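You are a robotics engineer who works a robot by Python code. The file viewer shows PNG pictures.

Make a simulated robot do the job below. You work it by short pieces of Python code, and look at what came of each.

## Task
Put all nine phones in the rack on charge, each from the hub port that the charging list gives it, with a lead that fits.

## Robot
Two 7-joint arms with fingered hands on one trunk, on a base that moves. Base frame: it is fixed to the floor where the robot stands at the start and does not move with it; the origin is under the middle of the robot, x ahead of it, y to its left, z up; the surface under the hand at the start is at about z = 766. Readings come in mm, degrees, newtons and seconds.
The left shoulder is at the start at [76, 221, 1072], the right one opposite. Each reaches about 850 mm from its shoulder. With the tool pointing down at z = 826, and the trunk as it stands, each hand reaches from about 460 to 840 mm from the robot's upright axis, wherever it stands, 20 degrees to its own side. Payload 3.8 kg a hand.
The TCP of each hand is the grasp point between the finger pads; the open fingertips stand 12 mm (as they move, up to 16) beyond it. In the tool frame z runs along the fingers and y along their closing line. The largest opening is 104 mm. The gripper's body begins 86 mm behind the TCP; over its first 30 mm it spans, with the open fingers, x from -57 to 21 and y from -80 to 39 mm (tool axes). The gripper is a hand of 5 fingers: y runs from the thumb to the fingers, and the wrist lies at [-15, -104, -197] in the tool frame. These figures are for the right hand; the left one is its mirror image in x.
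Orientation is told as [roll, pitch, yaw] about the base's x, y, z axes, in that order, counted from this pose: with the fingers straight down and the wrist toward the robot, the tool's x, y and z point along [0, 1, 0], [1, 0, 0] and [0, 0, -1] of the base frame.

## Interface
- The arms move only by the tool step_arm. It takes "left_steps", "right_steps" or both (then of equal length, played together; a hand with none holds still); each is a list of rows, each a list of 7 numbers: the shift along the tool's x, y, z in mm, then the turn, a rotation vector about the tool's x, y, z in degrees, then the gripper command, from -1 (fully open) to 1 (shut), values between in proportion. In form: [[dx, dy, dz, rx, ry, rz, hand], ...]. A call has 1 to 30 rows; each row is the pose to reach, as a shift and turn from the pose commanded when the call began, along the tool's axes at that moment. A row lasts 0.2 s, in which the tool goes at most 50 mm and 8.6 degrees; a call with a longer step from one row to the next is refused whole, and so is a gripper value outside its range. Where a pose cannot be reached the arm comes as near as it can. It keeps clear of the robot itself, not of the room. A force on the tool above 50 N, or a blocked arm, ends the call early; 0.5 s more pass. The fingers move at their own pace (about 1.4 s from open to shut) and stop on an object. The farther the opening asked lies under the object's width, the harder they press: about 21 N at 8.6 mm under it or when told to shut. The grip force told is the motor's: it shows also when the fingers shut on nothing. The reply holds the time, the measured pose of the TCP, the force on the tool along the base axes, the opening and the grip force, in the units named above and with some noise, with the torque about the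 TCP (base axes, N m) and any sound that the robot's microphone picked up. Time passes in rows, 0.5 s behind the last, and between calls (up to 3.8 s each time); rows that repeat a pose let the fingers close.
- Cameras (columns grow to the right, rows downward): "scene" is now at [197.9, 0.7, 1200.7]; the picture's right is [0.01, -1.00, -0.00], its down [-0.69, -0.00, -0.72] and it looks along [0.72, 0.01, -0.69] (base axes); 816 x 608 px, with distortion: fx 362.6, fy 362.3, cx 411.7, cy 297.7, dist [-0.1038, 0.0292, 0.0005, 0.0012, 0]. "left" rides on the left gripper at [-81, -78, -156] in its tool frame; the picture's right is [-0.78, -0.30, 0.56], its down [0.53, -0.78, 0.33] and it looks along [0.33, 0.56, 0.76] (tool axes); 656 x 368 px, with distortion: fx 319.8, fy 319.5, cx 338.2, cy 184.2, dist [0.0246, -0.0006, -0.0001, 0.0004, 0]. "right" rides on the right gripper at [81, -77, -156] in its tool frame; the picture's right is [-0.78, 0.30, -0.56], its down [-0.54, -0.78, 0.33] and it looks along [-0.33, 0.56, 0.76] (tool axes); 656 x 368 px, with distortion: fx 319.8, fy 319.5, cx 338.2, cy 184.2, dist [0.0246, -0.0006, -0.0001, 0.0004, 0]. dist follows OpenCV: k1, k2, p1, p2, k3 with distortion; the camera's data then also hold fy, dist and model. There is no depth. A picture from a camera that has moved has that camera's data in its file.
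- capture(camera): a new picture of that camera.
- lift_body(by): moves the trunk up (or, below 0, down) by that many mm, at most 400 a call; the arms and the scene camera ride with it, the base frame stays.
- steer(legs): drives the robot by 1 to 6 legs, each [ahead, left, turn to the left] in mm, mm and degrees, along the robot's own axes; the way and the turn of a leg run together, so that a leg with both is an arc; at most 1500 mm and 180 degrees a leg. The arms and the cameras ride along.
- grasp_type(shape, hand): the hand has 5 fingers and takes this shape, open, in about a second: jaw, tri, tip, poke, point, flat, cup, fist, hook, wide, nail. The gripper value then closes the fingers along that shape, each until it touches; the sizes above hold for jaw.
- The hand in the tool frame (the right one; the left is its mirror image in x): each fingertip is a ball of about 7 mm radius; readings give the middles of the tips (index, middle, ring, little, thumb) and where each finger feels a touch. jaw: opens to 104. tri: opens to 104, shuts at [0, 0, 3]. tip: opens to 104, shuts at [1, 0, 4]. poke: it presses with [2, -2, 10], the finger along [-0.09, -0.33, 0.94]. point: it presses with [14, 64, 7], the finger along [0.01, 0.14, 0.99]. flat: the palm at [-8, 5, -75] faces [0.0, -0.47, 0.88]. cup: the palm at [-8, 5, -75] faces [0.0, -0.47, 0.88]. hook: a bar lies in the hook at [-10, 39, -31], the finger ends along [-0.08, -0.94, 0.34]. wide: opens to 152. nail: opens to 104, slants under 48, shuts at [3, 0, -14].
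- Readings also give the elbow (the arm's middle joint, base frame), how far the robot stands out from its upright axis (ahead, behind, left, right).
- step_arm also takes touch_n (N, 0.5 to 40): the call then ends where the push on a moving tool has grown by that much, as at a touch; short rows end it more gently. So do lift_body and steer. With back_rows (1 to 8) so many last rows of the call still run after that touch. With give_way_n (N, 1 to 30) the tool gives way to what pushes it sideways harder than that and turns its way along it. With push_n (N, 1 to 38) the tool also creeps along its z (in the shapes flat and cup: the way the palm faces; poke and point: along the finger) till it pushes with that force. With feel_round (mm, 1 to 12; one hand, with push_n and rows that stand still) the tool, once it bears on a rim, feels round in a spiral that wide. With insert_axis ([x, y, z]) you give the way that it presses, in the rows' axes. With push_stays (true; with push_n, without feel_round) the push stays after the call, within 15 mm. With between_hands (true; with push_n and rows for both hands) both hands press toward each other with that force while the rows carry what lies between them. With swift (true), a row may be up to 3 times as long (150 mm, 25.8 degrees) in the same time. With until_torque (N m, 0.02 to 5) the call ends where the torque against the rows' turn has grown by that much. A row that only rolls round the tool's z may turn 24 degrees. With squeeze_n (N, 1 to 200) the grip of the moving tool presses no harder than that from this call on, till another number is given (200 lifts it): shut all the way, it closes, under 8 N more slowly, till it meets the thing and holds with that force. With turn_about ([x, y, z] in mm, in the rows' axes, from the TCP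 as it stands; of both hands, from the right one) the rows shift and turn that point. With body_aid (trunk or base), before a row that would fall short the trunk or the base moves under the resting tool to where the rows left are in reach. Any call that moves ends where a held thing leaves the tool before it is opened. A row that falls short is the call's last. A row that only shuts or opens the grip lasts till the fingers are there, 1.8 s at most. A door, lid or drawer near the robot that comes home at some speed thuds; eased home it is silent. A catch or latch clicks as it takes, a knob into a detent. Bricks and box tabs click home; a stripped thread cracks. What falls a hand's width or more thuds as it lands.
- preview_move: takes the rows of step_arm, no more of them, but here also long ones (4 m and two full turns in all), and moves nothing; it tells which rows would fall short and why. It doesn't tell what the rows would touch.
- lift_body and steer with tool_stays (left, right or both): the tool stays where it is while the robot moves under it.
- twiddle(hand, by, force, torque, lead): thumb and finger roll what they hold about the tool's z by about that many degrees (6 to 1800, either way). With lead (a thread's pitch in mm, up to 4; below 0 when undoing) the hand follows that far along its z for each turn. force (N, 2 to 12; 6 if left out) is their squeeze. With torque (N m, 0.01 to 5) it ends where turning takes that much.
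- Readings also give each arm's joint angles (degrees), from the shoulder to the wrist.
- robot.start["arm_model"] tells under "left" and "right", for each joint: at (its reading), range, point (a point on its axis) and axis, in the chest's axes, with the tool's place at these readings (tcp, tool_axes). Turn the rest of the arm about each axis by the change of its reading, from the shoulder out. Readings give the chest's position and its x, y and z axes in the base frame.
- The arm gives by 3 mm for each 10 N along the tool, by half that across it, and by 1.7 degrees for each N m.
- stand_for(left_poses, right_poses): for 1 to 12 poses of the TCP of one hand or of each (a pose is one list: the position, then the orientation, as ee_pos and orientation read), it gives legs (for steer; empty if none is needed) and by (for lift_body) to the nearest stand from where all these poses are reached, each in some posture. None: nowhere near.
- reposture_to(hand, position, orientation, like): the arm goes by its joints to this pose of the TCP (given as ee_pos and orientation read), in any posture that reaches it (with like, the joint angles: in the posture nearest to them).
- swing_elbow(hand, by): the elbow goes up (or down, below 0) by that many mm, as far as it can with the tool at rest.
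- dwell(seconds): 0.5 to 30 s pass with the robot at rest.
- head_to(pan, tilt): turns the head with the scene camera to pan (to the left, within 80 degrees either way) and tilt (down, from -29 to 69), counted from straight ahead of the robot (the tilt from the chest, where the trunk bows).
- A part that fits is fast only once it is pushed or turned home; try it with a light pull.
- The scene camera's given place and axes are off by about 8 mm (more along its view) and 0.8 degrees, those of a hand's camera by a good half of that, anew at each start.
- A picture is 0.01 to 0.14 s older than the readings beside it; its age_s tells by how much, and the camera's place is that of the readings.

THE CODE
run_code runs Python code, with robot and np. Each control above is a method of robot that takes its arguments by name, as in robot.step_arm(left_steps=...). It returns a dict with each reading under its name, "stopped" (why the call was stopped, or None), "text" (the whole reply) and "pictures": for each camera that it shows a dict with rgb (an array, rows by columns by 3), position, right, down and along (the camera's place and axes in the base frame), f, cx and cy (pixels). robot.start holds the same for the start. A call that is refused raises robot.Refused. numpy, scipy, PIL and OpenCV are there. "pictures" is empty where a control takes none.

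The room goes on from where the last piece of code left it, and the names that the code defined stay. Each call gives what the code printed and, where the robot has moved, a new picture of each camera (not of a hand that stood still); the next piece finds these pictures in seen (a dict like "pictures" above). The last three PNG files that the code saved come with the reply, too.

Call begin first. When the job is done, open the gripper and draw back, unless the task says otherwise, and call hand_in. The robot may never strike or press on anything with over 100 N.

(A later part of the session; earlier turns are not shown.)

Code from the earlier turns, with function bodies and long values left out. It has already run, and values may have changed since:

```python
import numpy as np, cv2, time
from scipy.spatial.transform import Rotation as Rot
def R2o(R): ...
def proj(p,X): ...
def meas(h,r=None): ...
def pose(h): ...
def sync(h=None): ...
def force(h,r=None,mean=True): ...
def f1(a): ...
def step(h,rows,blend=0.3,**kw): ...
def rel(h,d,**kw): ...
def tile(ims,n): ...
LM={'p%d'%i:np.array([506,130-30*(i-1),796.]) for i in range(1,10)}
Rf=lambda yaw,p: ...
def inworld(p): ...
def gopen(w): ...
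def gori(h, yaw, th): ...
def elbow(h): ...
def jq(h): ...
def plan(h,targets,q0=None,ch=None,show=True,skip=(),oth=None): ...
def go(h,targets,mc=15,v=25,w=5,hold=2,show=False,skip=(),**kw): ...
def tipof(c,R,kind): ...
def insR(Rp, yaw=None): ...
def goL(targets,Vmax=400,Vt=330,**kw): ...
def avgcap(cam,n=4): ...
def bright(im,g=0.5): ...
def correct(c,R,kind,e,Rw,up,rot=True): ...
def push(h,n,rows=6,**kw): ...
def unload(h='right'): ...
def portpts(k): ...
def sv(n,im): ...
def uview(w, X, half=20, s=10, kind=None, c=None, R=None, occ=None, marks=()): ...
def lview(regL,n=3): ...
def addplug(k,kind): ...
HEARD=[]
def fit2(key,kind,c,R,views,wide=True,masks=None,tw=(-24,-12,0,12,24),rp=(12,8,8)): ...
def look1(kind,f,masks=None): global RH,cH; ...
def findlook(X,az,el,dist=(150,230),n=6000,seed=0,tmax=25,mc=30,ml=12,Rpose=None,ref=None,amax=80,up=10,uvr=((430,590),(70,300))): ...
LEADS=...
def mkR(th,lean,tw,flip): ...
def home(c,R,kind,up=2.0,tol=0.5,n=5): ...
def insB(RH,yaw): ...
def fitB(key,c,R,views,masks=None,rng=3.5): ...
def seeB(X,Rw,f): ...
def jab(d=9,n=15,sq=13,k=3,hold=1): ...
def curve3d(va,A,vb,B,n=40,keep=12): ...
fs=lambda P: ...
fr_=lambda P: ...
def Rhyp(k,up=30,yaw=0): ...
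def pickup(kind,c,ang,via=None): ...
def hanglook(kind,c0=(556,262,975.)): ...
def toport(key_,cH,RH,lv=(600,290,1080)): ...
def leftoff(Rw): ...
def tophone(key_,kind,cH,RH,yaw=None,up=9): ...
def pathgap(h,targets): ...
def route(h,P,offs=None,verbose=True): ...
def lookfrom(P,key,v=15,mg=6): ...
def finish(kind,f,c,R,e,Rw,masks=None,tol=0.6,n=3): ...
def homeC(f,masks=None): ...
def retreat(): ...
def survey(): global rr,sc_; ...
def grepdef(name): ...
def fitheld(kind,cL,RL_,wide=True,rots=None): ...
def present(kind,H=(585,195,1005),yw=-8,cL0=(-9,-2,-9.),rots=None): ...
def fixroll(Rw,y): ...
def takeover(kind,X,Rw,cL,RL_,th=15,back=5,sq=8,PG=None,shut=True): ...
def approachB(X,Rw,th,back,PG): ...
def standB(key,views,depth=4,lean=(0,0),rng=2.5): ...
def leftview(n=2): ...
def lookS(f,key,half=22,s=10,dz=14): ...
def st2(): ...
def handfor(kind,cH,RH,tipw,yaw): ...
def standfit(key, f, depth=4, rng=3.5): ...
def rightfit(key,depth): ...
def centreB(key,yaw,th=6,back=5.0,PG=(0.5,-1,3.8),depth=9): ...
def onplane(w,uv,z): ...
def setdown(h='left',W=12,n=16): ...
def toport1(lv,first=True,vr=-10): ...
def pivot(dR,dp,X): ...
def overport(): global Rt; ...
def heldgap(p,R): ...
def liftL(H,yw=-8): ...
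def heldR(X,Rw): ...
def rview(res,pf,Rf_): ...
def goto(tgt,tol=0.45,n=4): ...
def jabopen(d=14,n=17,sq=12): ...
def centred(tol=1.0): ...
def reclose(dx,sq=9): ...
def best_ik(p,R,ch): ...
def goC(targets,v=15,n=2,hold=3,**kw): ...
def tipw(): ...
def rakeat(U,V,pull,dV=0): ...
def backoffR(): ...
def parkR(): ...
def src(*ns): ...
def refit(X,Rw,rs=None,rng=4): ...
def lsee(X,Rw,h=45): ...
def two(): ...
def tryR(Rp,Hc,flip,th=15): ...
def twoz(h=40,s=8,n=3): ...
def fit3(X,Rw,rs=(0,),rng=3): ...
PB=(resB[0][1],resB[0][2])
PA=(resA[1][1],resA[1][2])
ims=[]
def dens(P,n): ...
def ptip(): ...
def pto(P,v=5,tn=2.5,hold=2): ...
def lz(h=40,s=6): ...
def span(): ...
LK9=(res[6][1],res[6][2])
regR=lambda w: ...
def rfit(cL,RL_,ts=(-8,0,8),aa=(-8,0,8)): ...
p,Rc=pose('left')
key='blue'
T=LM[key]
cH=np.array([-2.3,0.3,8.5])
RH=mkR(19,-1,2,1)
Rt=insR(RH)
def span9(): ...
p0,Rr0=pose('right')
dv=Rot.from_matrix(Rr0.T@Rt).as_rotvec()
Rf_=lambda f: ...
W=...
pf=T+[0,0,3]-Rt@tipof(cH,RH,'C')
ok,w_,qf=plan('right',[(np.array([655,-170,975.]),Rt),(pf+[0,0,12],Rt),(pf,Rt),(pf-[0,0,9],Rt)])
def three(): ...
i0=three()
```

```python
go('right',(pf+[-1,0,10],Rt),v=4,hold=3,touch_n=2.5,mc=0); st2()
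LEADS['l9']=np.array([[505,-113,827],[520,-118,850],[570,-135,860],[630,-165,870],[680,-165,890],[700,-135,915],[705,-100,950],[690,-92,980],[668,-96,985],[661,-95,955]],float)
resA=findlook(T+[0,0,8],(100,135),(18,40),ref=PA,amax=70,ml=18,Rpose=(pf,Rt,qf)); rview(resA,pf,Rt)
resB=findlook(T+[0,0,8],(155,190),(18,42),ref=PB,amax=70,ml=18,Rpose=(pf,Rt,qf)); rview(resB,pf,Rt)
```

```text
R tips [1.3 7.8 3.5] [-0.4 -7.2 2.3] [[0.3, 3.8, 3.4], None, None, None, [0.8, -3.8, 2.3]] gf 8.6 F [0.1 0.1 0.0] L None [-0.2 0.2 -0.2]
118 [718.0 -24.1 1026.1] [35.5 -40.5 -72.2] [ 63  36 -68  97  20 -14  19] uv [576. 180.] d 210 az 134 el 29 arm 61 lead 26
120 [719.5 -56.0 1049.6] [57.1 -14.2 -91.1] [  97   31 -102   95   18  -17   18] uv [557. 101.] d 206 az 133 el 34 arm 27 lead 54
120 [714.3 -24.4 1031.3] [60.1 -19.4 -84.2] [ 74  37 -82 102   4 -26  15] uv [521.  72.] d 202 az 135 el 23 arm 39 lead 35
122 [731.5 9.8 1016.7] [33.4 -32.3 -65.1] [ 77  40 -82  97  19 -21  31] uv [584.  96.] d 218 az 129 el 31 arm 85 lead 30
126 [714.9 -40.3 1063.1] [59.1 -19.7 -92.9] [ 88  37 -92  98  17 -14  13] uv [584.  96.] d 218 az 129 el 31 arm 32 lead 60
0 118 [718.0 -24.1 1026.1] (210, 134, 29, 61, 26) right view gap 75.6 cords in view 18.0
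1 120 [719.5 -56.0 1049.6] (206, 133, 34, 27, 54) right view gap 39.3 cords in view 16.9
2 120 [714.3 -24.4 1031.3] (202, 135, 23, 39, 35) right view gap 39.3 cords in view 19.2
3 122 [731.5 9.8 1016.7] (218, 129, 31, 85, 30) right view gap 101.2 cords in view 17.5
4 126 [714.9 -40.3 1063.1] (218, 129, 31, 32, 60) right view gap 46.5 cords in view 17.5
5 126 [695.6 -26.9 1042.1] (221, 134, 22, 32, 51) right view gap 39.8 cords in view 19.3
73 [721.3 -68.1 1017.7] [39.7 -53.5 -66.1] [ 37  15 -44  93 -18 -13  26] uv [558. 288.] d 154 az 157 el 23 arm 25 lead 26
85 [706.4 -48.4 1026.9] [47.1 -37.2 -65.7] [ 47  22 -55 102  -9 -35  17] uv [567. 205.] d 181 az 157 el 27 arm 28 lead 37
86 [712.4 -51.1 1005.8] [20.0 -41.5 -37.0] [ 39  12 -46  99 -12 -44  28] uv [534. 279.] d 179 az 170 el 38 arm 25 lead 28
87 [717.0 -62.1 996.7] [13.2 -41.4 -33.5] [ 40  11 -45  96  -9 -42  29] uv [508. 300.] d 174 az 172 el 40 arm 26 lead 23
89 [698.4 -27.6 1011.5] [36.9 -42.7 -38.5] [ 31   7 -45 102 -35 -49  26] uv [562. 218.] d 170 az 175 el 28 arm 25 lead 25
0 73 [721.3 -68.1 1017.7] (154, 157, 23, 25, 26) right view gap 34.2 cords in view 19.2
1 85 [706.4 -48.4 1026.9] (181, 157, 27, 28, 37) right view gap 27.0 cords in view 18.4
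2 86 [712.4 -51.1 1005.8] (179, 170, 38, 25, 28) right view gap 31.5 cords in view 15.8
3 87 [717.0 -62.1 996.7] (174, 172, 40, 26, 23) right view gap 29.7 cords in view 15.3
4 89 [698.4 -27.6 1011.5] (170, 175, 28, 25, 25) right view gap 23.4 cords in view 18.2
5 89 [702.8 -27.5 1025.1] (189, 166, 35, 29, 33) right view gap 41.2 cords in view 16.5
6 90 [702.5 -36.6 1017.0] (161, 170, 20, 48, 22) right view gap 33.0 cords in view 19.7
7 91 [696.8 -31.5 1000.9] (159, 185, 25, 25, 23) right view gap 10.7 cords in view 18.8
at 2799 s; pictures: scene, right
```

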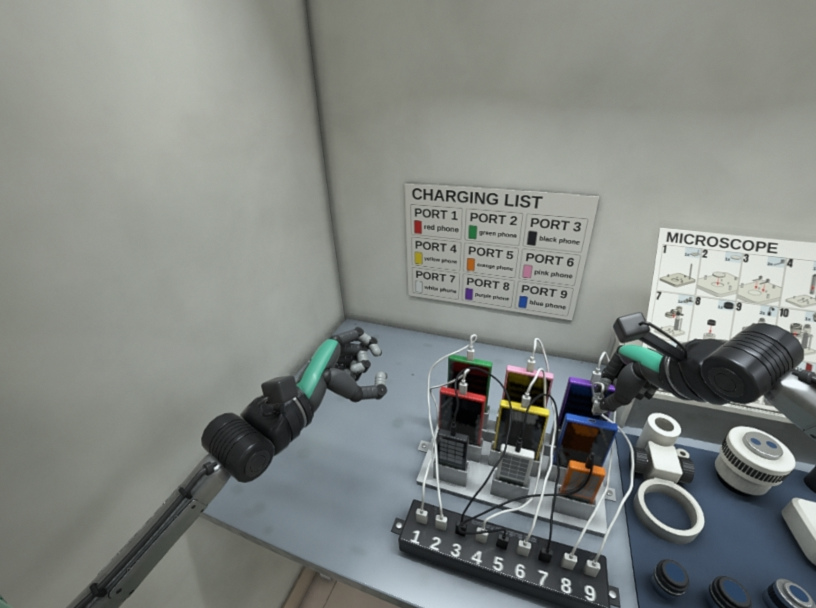

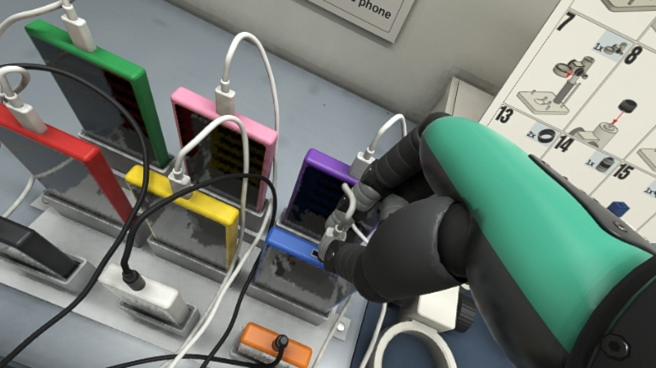

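```python
resA2=findlook(T+[0,0,8],(100,128),(25,55),dist=(130,230),ref=(np.array([770,-70,1010.]),PA[1]),amax=60,ml=16,mc=22,n=20000,tmax=40,seed=3,Rpose=(pf,Rt,qf)); rview(resA2,pf,Rt)
```

```text
116 [720.8 -19.0 1043.5] [47.2 -25.1 -84.7] [ 90  39 -95  96  26 -12  18] uv [561. 108.] d 228 az 128 el 32 arm 57 lead 40
136 [743.7 10.5 990.8] [15.6 -10.5 -53.7] [ 120   16 -136   79  103  -13    5] uv [550.  86.] d 221 az 123 el 51 arm 43 lead 16
139 [748.4 10.2 994.1] [8.6 -11.8 -48.5] [ 114   21 -125   76  104  -19    3] uv [575. 118.] d 229 az 118 el 54 arm 43 lead 20
0 116 [720.8 -19.0 1043.5] (228, 128, 32, 57, 40) right view gap 68.8 cords in view 17.4
1 136 [743.7 10.5 990.8] (221, 123, 51, 43, 16) right view gap 69.0 cords in view 11.8
2 139 [748.4 10.2 994.1] (229, 118, 54, 43, 20) right view gap 70.2 cords in view 10.6
at 2799 s; pictures: none, as the robot has not moved
```

```python
PB=(resB[6][1],resB[6][2]); PA=(resA[0][1],resA[0][2]); print(resB[6][4],np.round(resB[6][3]))
goL(([630,200,1070],pose('left')[1]),v=15,hold=0)
fB,wB=lookfrom(PB,key); print(elbow('left'),np.round(jq('left')))
sv('b.png',uview(wB,T+[0,0,14],30,8,marks=portpts(key)))
```

```text
[569. 282.] [ 17.  -2. -30.  99. -53. -17.  37.]
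route via [] lead gap 22 clear 35
left lock [0.4 0.3 0.9] 0.67
[258.98 258.27 942.  ] [ 27.  11. -44.  99. -59. -29.  59.]
at 2806 s; pictures: scene, left, b.png
```

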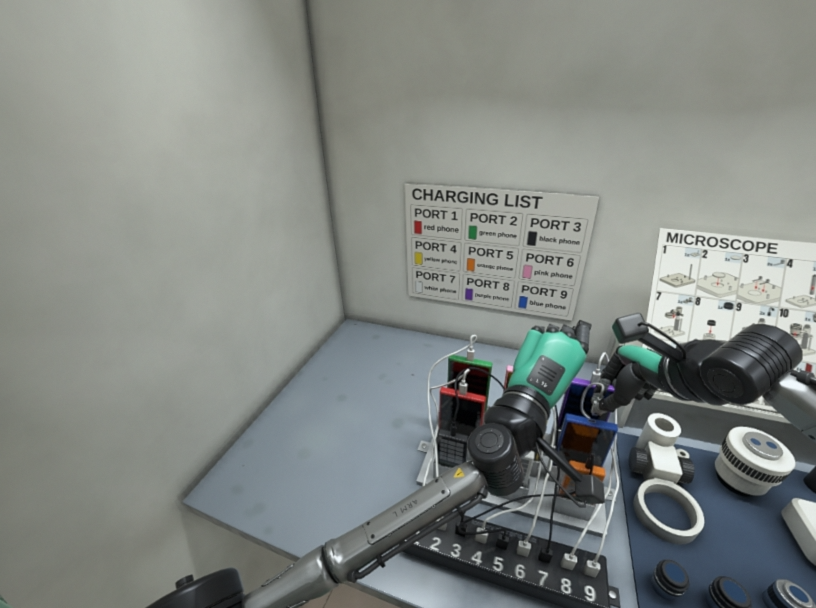

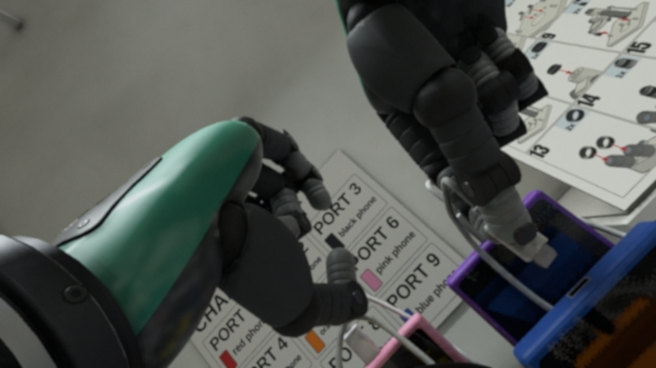

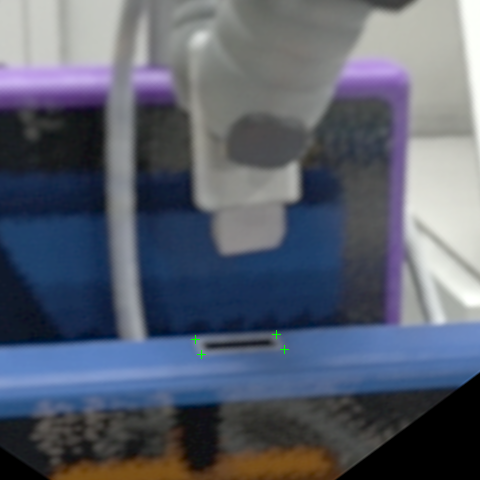

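```python
fA,wA=lookfrom(PA,key); print(elbow('left'),np.round(jq('left')))
c_,R_,e,Rw,im=fit2(key,'C',cH,RH,[wA,wB]); sv('a.png',im)
```

```text
route via ['[702.3 -6.4 1046.2]'] lead gap 26 clear 30
left lock [-0.1 -0.7 0.8] 0.71
[ 357.1   379.71 1099.5 ] [ 69.  38. -76.  97.   6. -13.  38.]
tip-socket [0.9 -1.7 12.9] tilt [2.2 -4.1] yaw 6.8 | sc 1.17 [0.3 0.3] seen-reck [0.4 -1.0 -1.0] | c [-3.6 0.7 9.1]  theta 23.3 lean 1.1 twist -4.7 F [-0.1 -0.0 0.1]
at 2809 s; pictures: scene, left, a.png
```

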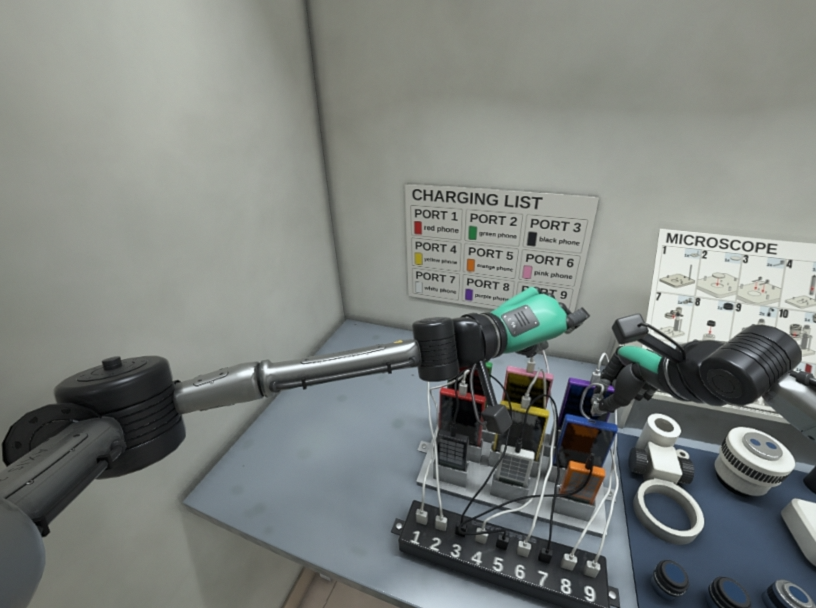

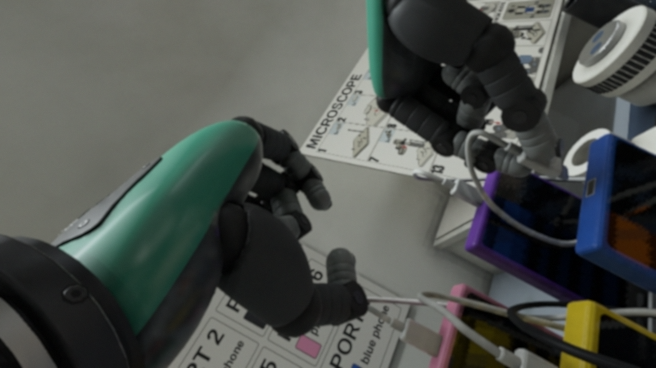

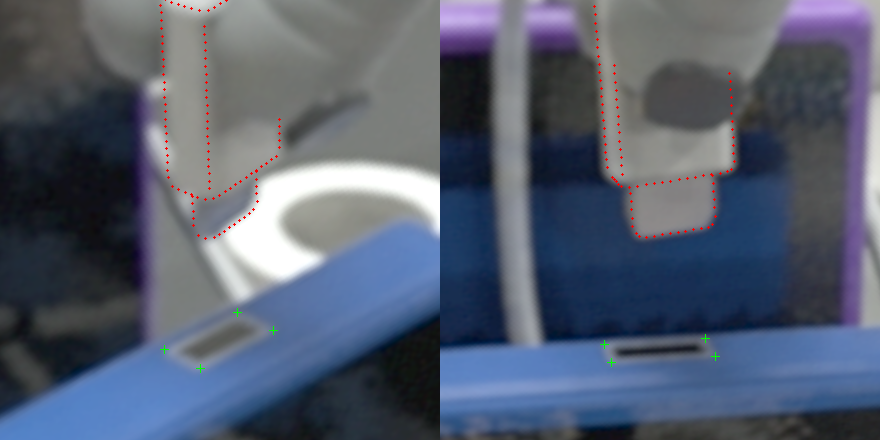

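```python
correct(c_,R_,'C',e,Rw,6); st2()
w=lview(fA,3); c_,R_,e,Rw,i0=fit2(key,'C',c_,R_,[w],wide=False,rp=(6,2,2))
if np.linalg.norm(force('right'))<1.5:
    cH,RH,e,Rw,im=finish('C',fA,c_,R_,e,Rw); sv('a.png',im); st2()
```

```text
R tips [1.3 7.8 3.5] [-0.4 -7.2 2.3] [[0.9, 4.1, 3.3], None, None, None, [0.7, -2.5, 2.3]] gf 8.3 F [0.0 -0.0 -0.1] L None [0.1 -0.2 -0.3]
tip-socket [0.6 1.2 6.3] tilt [1.2 -0.1] yaw 1.4 | sc 1.10 [0.0] seen-reck [0.4 0.4 -0.0] | c [-3.2 1.0 9.3]  theta 23.2 lean 2.3 twist -5.7 F [0.0 -0.0 -0.1]
tip-socket [-1.0 -0.2 3.0] tilt [1.1 -0.9] yaw 0.6 | sc 0.97 [0.0] seen-reck [-0.1 -0.2 0.1] | c [-3.4 0.9 9.1]  theta 23.9 lean 2.3 twist -4.8 F [0.2 0.1 -0.2]
tip-socket [-0.0 -0.7 0.9] tilt [1.4 -0.9] yaw 1.1 | sc 0.96 [0.0] seen-reck [0.4 0.1 0.4] | c [-3.1 1.3 8.8]  theta 23.9 lean 2.6 twist -5.4 F [0.2 -0.3 -0.2]
tip-socket [2.3 -1.4 -2.0] tilt [2.2 -0.3] yaw 0.1 | sc 0.96 [0.0] seen-reck [0.1 -0.5 0.9] | c [-3.2 1.5 7.7]  theta 23.4 lean 3.2 twist -4.3 F [-0.1 -0.1 3.4]
R tips [1.3 7.8 3.5] [-0.4 -7.2 2.3] [[0.8, 3.7, 3.2], None, None, None, [0.8, -2.7, 1.5]] gf 7.5 F [-0.1 -0.1 3.4] L None [-0.1 0.1 -0.1]
at 2816 s; pictures: scene, right, a.png
```

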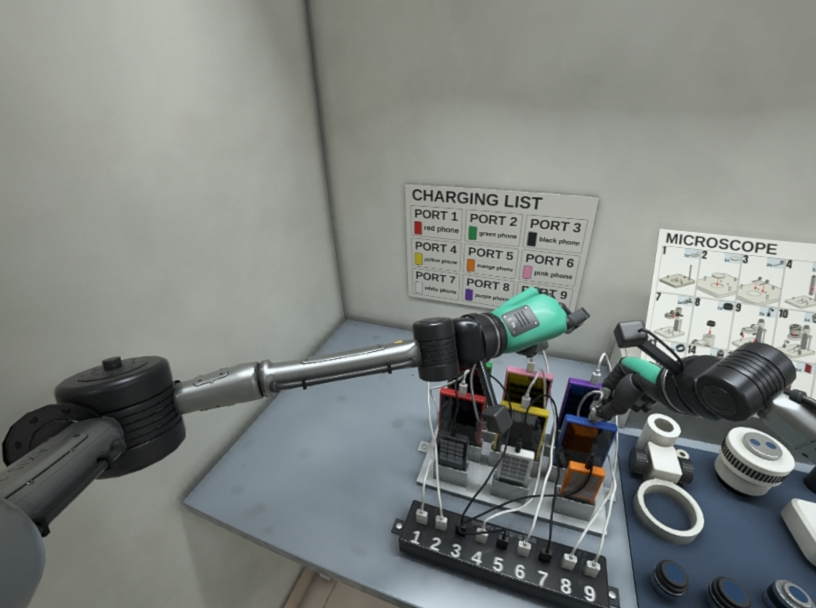

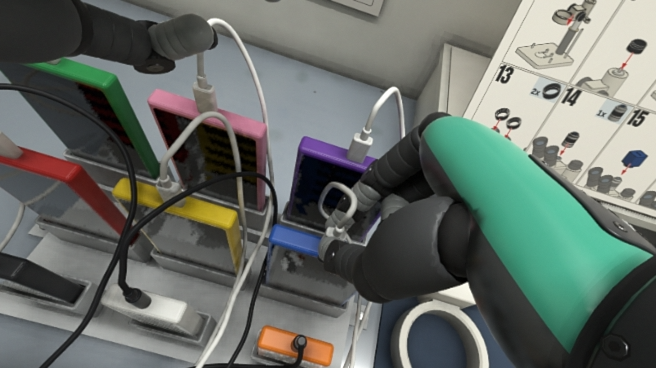

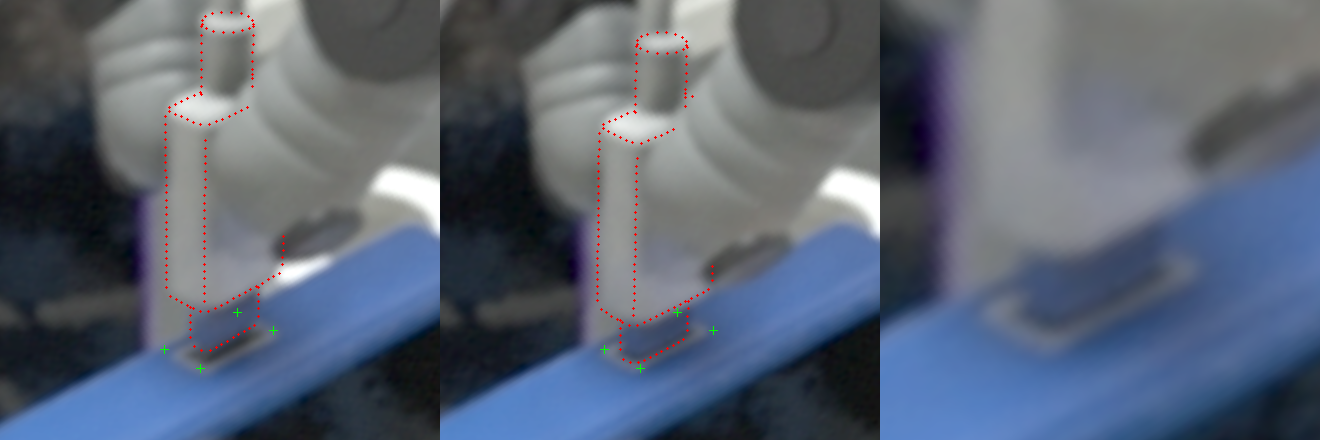

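```python
n0=len(HEARD); z0=meas('right')[0][2]; r=push('right',9,7,squeeze_n=12); st2(); print('dz',meas('right')[0][2]-z0); e,Rw,i1=look1('C',fA,None); print(HEARD[n0:])
w=lview(fA,4); sv('a.png',tile([i1,uview(w,T+[0,0,4],11,20)],2))
```

```text
R tips [2.6 7.7 3.3] [0.6 -7.5 2.2] [[1.4, 2.0, 3.0], None, None, None, [2.0, -3.4, 3.3]] gf 11.3 F [-0.1 -0.2 6.9] L None [0.1 0.1 0.0]
dz -0.6999999999999318
tip-socket [1.4 -0.3 -3.7] tilt [-0.0 -0.4] yaw -0.9 | sc 0.94 [0.0] seen-reck [1.0 1.7 -1.0] | c [-2.0 2.3 9.3]  theta 23.8 lean 0.9 twist -3.3 F [-0.1 -0.2 6.9]
   tips [2.6 7.7 3.3] [0.6 -7.5 2.2]
[]
at 2818 s; pictures: scene, a.png
```

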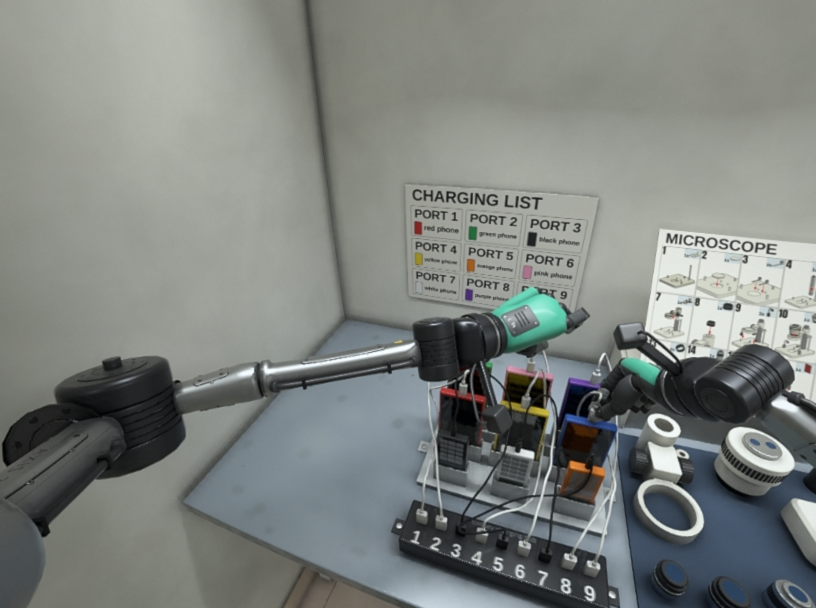

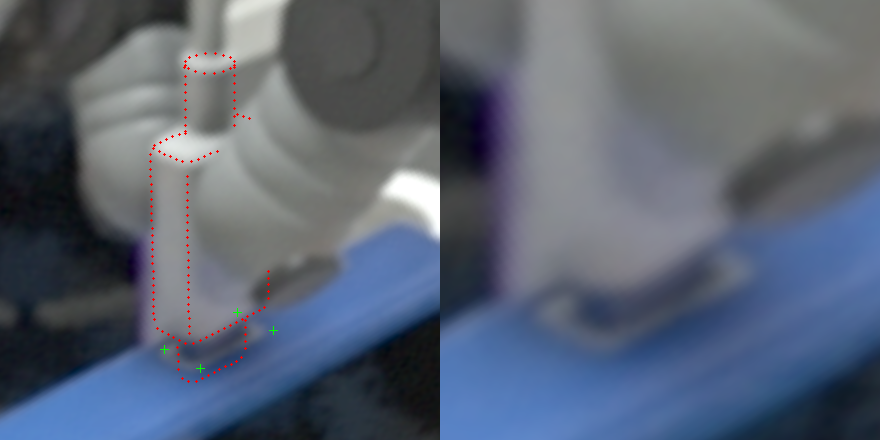

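```python
r=push('right',17,10,squeeze_n=200); st2(); e,Rw,i1=look1('C',fA,None); print(HEARD[n0:])
w=lview(fA,4); sv('a.png',tile([i1,uview(w,T+[0,0,4],11,20)],2))
```

```text
HEARD 2820.2 snap
R tips [1.5 7.1 3.6] [1.1 -6.6 1.9] [[1.1, 4.0, 4.1], None, None, None, [0.6, -2.8, 1.8]] gf 21.4 F [0.3 -0.3 13.7] L None [0.0 0.1 0.1]
tip-socket [1.8 -0.0 -7.5] tilt [0.4 -1.3] yaw -2.7 | sc 0.87 [0.0] seen-reck [0.5 -1.1 2.0] | c [-2.1 2.9 7.1]  theta 24.9 lean 0.9 twist -1.6 F [0.3 -0.3 13.7]
   tips [1.5 7.1 3.6] [1.1 -6.6 1.9]
[(2820.2, 'snap')]
at 2820 s; pictures: scene, right, a.png
```

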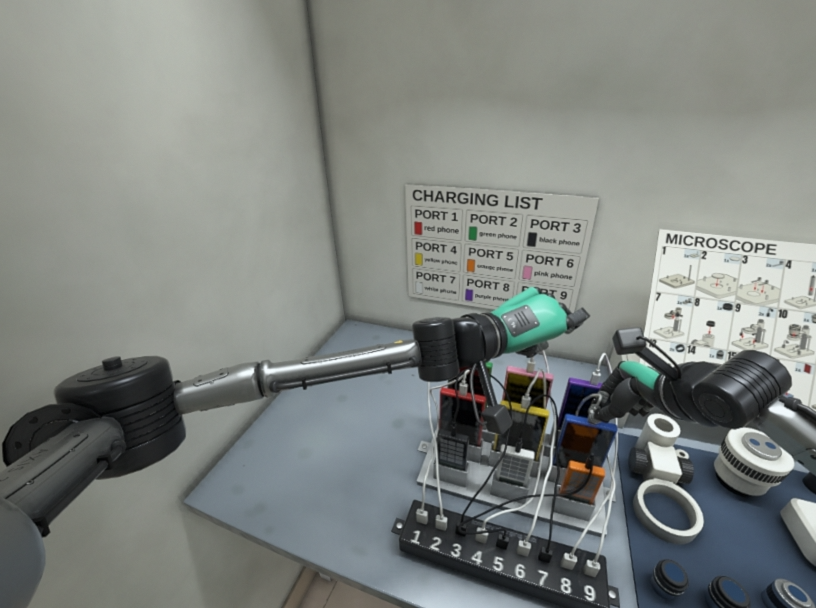

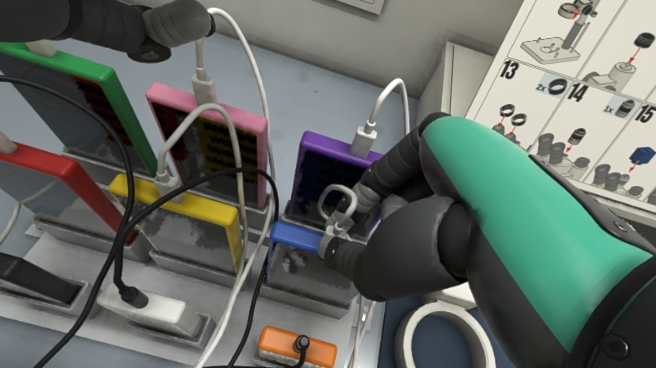

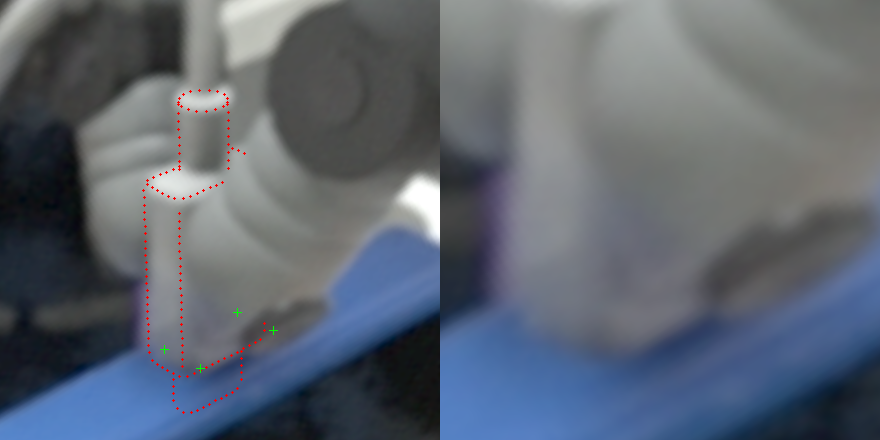

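```python
F=unload(); step('right',[[0,0,0,0,0,0,gopen(15)]]*3,squeeze_n=200); sync('right'); st2()
rel('right',[0,-2,4],v=3,q=True,hold=0,touch_n=3); r=rel('right',[-1,-18,12],v=4,q=True,touch_n=3); addplug(key,'C'); st2()
w=lview(fA,3); i0=uview(w,T+[0,0,25],45,6)
if not r['stopped']: r=rel('right',[-8,-15,30],v=6,touch_n=2.5,q=True); st2()
w=lview(fA,3); i1=uview(w,T+[0,0,25],45,6); sv('a.png',tile([i0,i1],2))
```

```text
R tips [0.8 14.5 3.7] [0.0 -15.8 2.7] None gf 0.0 F [-0.1 0.0 0.4] L None [0.1 -0.3 0.1]
R tips [0.8 14.5 3.7] [0.0 -15.8 2.7] None gf 0.0 F [0.1 -0.1 0.0] L None [-0.3 0.1 0.2]
R tips [0.8 14.5 3.7] [0.0 -15.8 2.7] None gf 0.0 F [-0.0 -0.3 0.1] L None [0.1 -0.5 -0.1]
at 2829 s; pictures: scene, right, a.png
```

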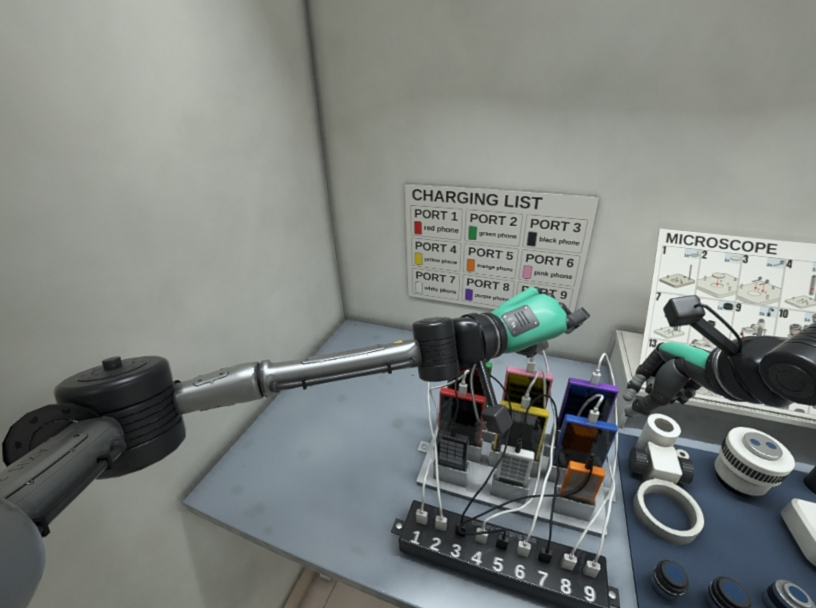

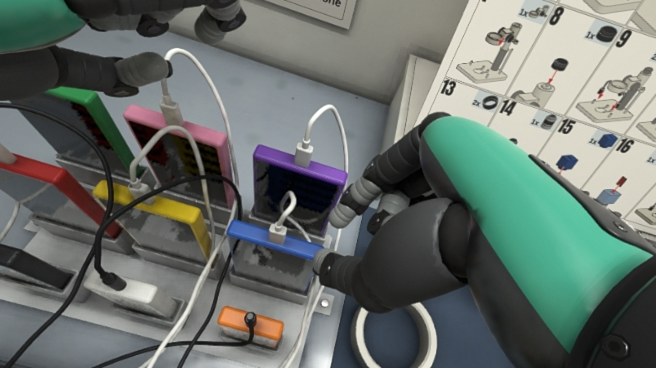

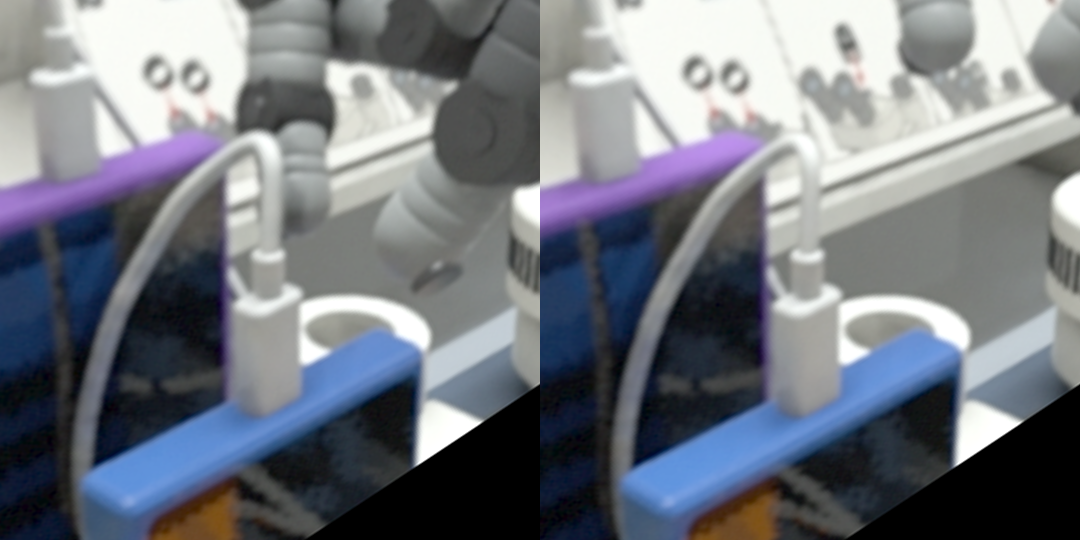

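```python
r=rel('right',[-40,-25,50],v=15,touch_n=4,q=True)
go('right',([500,-200,1100],gori('right',20,-20)),v=25)
p,Rc=pose('left'); goL((p+[-15,30,55],Rc),v=12,hold=0)
b=route('left',(np.array([620,260,1080.]),Rf(-10,45))); goL(b[1],v=20,w=5); print(elbow('left'))
s=avgcap('scene',5); sv('a.png',cv2.resize(s['rgb'][320:608,370:670],None,fx=4,fy=4,interpolation=cv2.INTER_CUBIC))
```

```text
route via [] lead gap 90 clear 69
[153.99 374.28 952.6 ]
at 2842 s; pictures: scene, right, left, a.png
```

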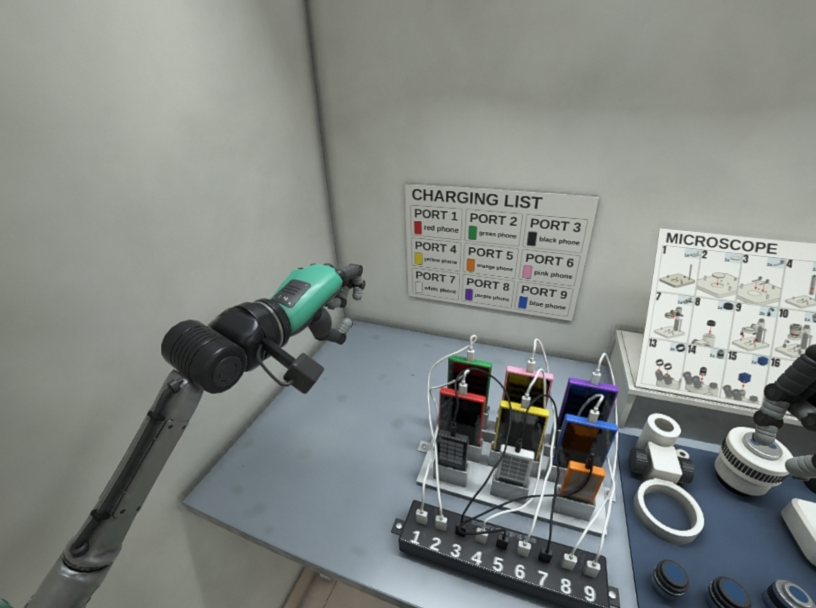

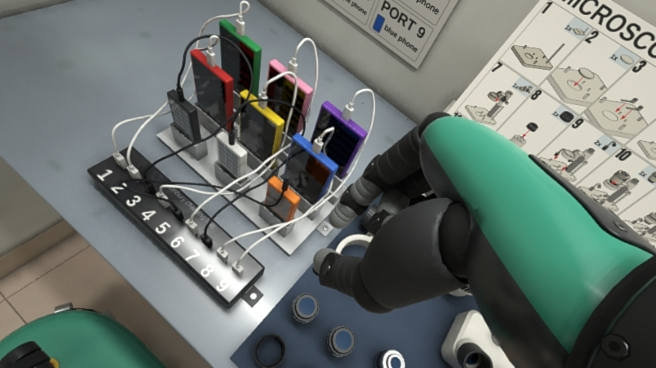

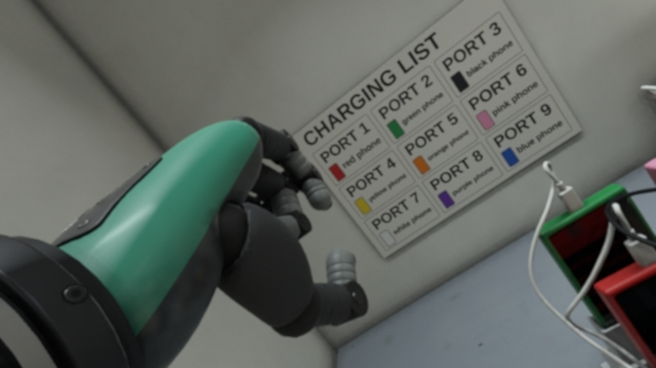

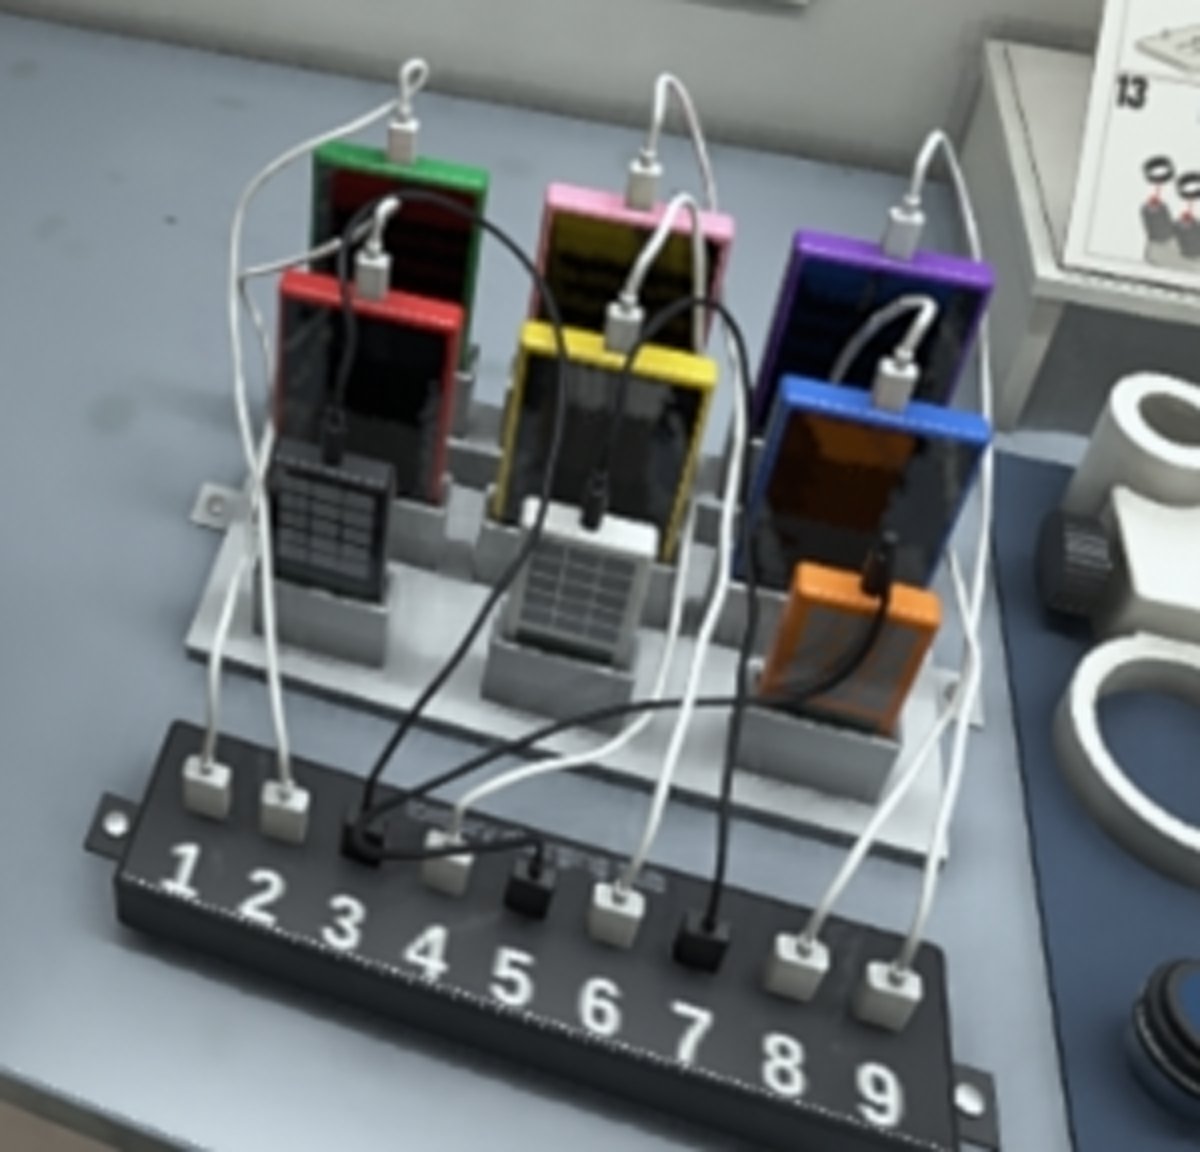

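```python
VW=[]
P0=LK9[0]+[-18,0,14]
for dV in (190,110,20):
    P=(P0+[0,dV,0],LK9[1]); b=route('left',P)
    if b[2]<12: print('skip',dV); continue
    goL(b[1],v=15,w=5,hold=3); w=inworld(avgcap('left',4)); w['rgb']=bright(w['rgb'],0.55); VW.append(w)
ims=[]
for i in range(1,10):
    X=LM['p%d'%i]; best=None
    for w in VW:
        u=proj(w,X+[0,0,10])
        if 400<u[0]<635 and 25<u[1]<345:
            d=np.linalg.norm(w['position']-X)
            if best is None or d<best[0]: best=(d,w)
    if best is None: print('none',i); continue
    im=uview(best[1],X+[0,0,11],20,8).copy(); cv2.putText(im,str(i),(5,25),0,0.9,(255,0,0),2); ims.append(im)
sv('a.png',tile(ims,5))
```

```text
Traceback (most recent call last):
  File "code500", line 4, in <module>
    P=(P0+[0,dV,0],LK9[1]); b=route('left',P)
                              ~~~~~^^^^^^^^^^
TypeError: 'NoneType' object is not subscriptable
at 2842 s; pictures: none, as the robot has not moved
```

```python
LKS={}
for k in ('p2','p5','p8'):
    res=findlook(LM[k]+[0,0,10],(125,200),(12,30),dist=(170,300),ref=(LK9[0]+[0,LM[k][1]+113,0],LK9[1]),amax=70,ml=25,tmax=15,uvr=((440,560),(110,260)))
    if res: LKS[k]=res
```

```text
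79 [530.4 192.7 865.4] [37.8 -34.9 -37.4] [-28   9  -5 129  -2 -15 -23] uv [527. 122.] d 181 az 168 el 24 arm 342 lead 41
80 [541.5 182.4 866.5] [27.3 -39.6 -35.4] [-25  18  -5 126   8 -13 -16] uv [541. 172.] d 182 az 165 el 28 arm 342 lead 38
85 [539.3 172.5 889.9] [48.5 -29.3 -50.8] [-25  18  -9 131  -4 -18 -27] uv [540. 134.] d 183 az 166 el 26 arm 339 lead 40
87 [524.7 183.2 875.1] [39.7 -30.5 -29.3] [-30  -9  -8 131 -18 -20 -28] uv [534. 144.] d 177 az 181 el 29 arm 337 lead 38
91 [518.3 157.8 891.0] [40.4 -34.3 -44.4] [-29  13  -9 134  -3 -17 -25] uv [523. 194.] d 203 az 174 el 27 arm 331 lead 39
89 [538.3 82.8 890.0] [48.5 -29.3 -50.8] [-22   5 -22 128 -24 -22 -22] uv [540. 134.] d 183 az 166 el 26 arm 261 lead 26
93 [517.4 68.2 891.1] [40.4 -34.3 -44.4] [-27   0 -22 130 -25 -19 -20] uv [523. 194.] d 203 az 174 el 27 arm 254 lead 29
95 [554.6 -5.1 897.0] [58.5 -12.8 -57.2] [-12  -7 -35 118 -42 -36 -34] uv [544. 257.] d 172 az 195 el 29 arm 178 lead 27
95 [537.4 54.9 906.6] [64.0 -16.3 -62.5] [-18   7 -29 127 -33 -26 -33] uv [527. 122.] d 181 az 168 el 24 arm 227 lead 32
96 [540.1 43.9 912.7] [64.0 -14.9 -66.8] [-13  13 -32 128 -27 -30 -34] uv [540. 134.] d 183 az 166 el 26 arm 216 lead 40
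93 [536.2 -34.8 906.9] [64.0 -16.3 -62.5] [-15  -4 -39 117 -52 -29 -26] uv [527. 122.] d 181 az 168 el 24 arm 157 lead 39
96 [539.0 -45.8 913.0] [64.0 -14.9 -66.8] [ -9   1 -42 118 -43 -33 -29] uv [540. 134.] d 183 az 166 el 26 arm 147 lead 44
101 [514.3 -74.0 878.2] [44.9 -29.8 -59.6] [-15  -2 -40 116 -38 -25 -14] uv [464. 255.] d 201 az 178 el 22 arm 167 lead 25
102 [554.5 -62.4 901.5] [56.9 -19.6 -77.6] [  8  17 -47 117 -18 -32 -23] uv [539. 172.] d 176 az 155 el 28 arm 149 lead 26
103 [532.5 -101.7 899.4] [60.9 -8.0 -69.8] [ -3  -4 -48 112 -40 -43 -34] uv [524. 233.] d 188 az 181 el 27 arm 126 lead 42
at 2842 s; pictures: none, as the robot has not moved
```

```python
VW=[]
for k,j in (('p2',3),('p5',3),('p8',0)):
    r_=LKS[k][j]; b=route('left',(r_[1],r_[2]))
    if b[2]<14: print('skip',k); continue
    goL(b[1],v=15,w=5,hold=3); w=inworld(avgcap('left',4)); w['rgb']=bright(w['rgb'],0.55); VW.append(w)
ims=[]
for i in range(1,10):
    X=LM['p%d'%i]; best=None
    for w in VW:
        u=proj(w,X+[0,0,10])
        if 390<u[0]<635 and 22<u[1]<346:
            d=np.linalg.norm(w['position']-X)
            if best is None or d<best[0]: best=(d,w)
    if best is None: print('none',i); continue
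    im=uview(best[1],X+[0,0,11],20,8).copy(); cv2.putText(im,str(i),(5,25),0,0.9,(255,0,0),2); ims.append(im)
sv('a.png',tile(ims,5))
```

```text
route via [] lead gap 38 clear 64
route via ['[537.4 99.9 906.6]'] lead gap 28 clear 55
route via [] lead gap 35 clear 57
at 2851 s; pictures: scene, left, a.png
```

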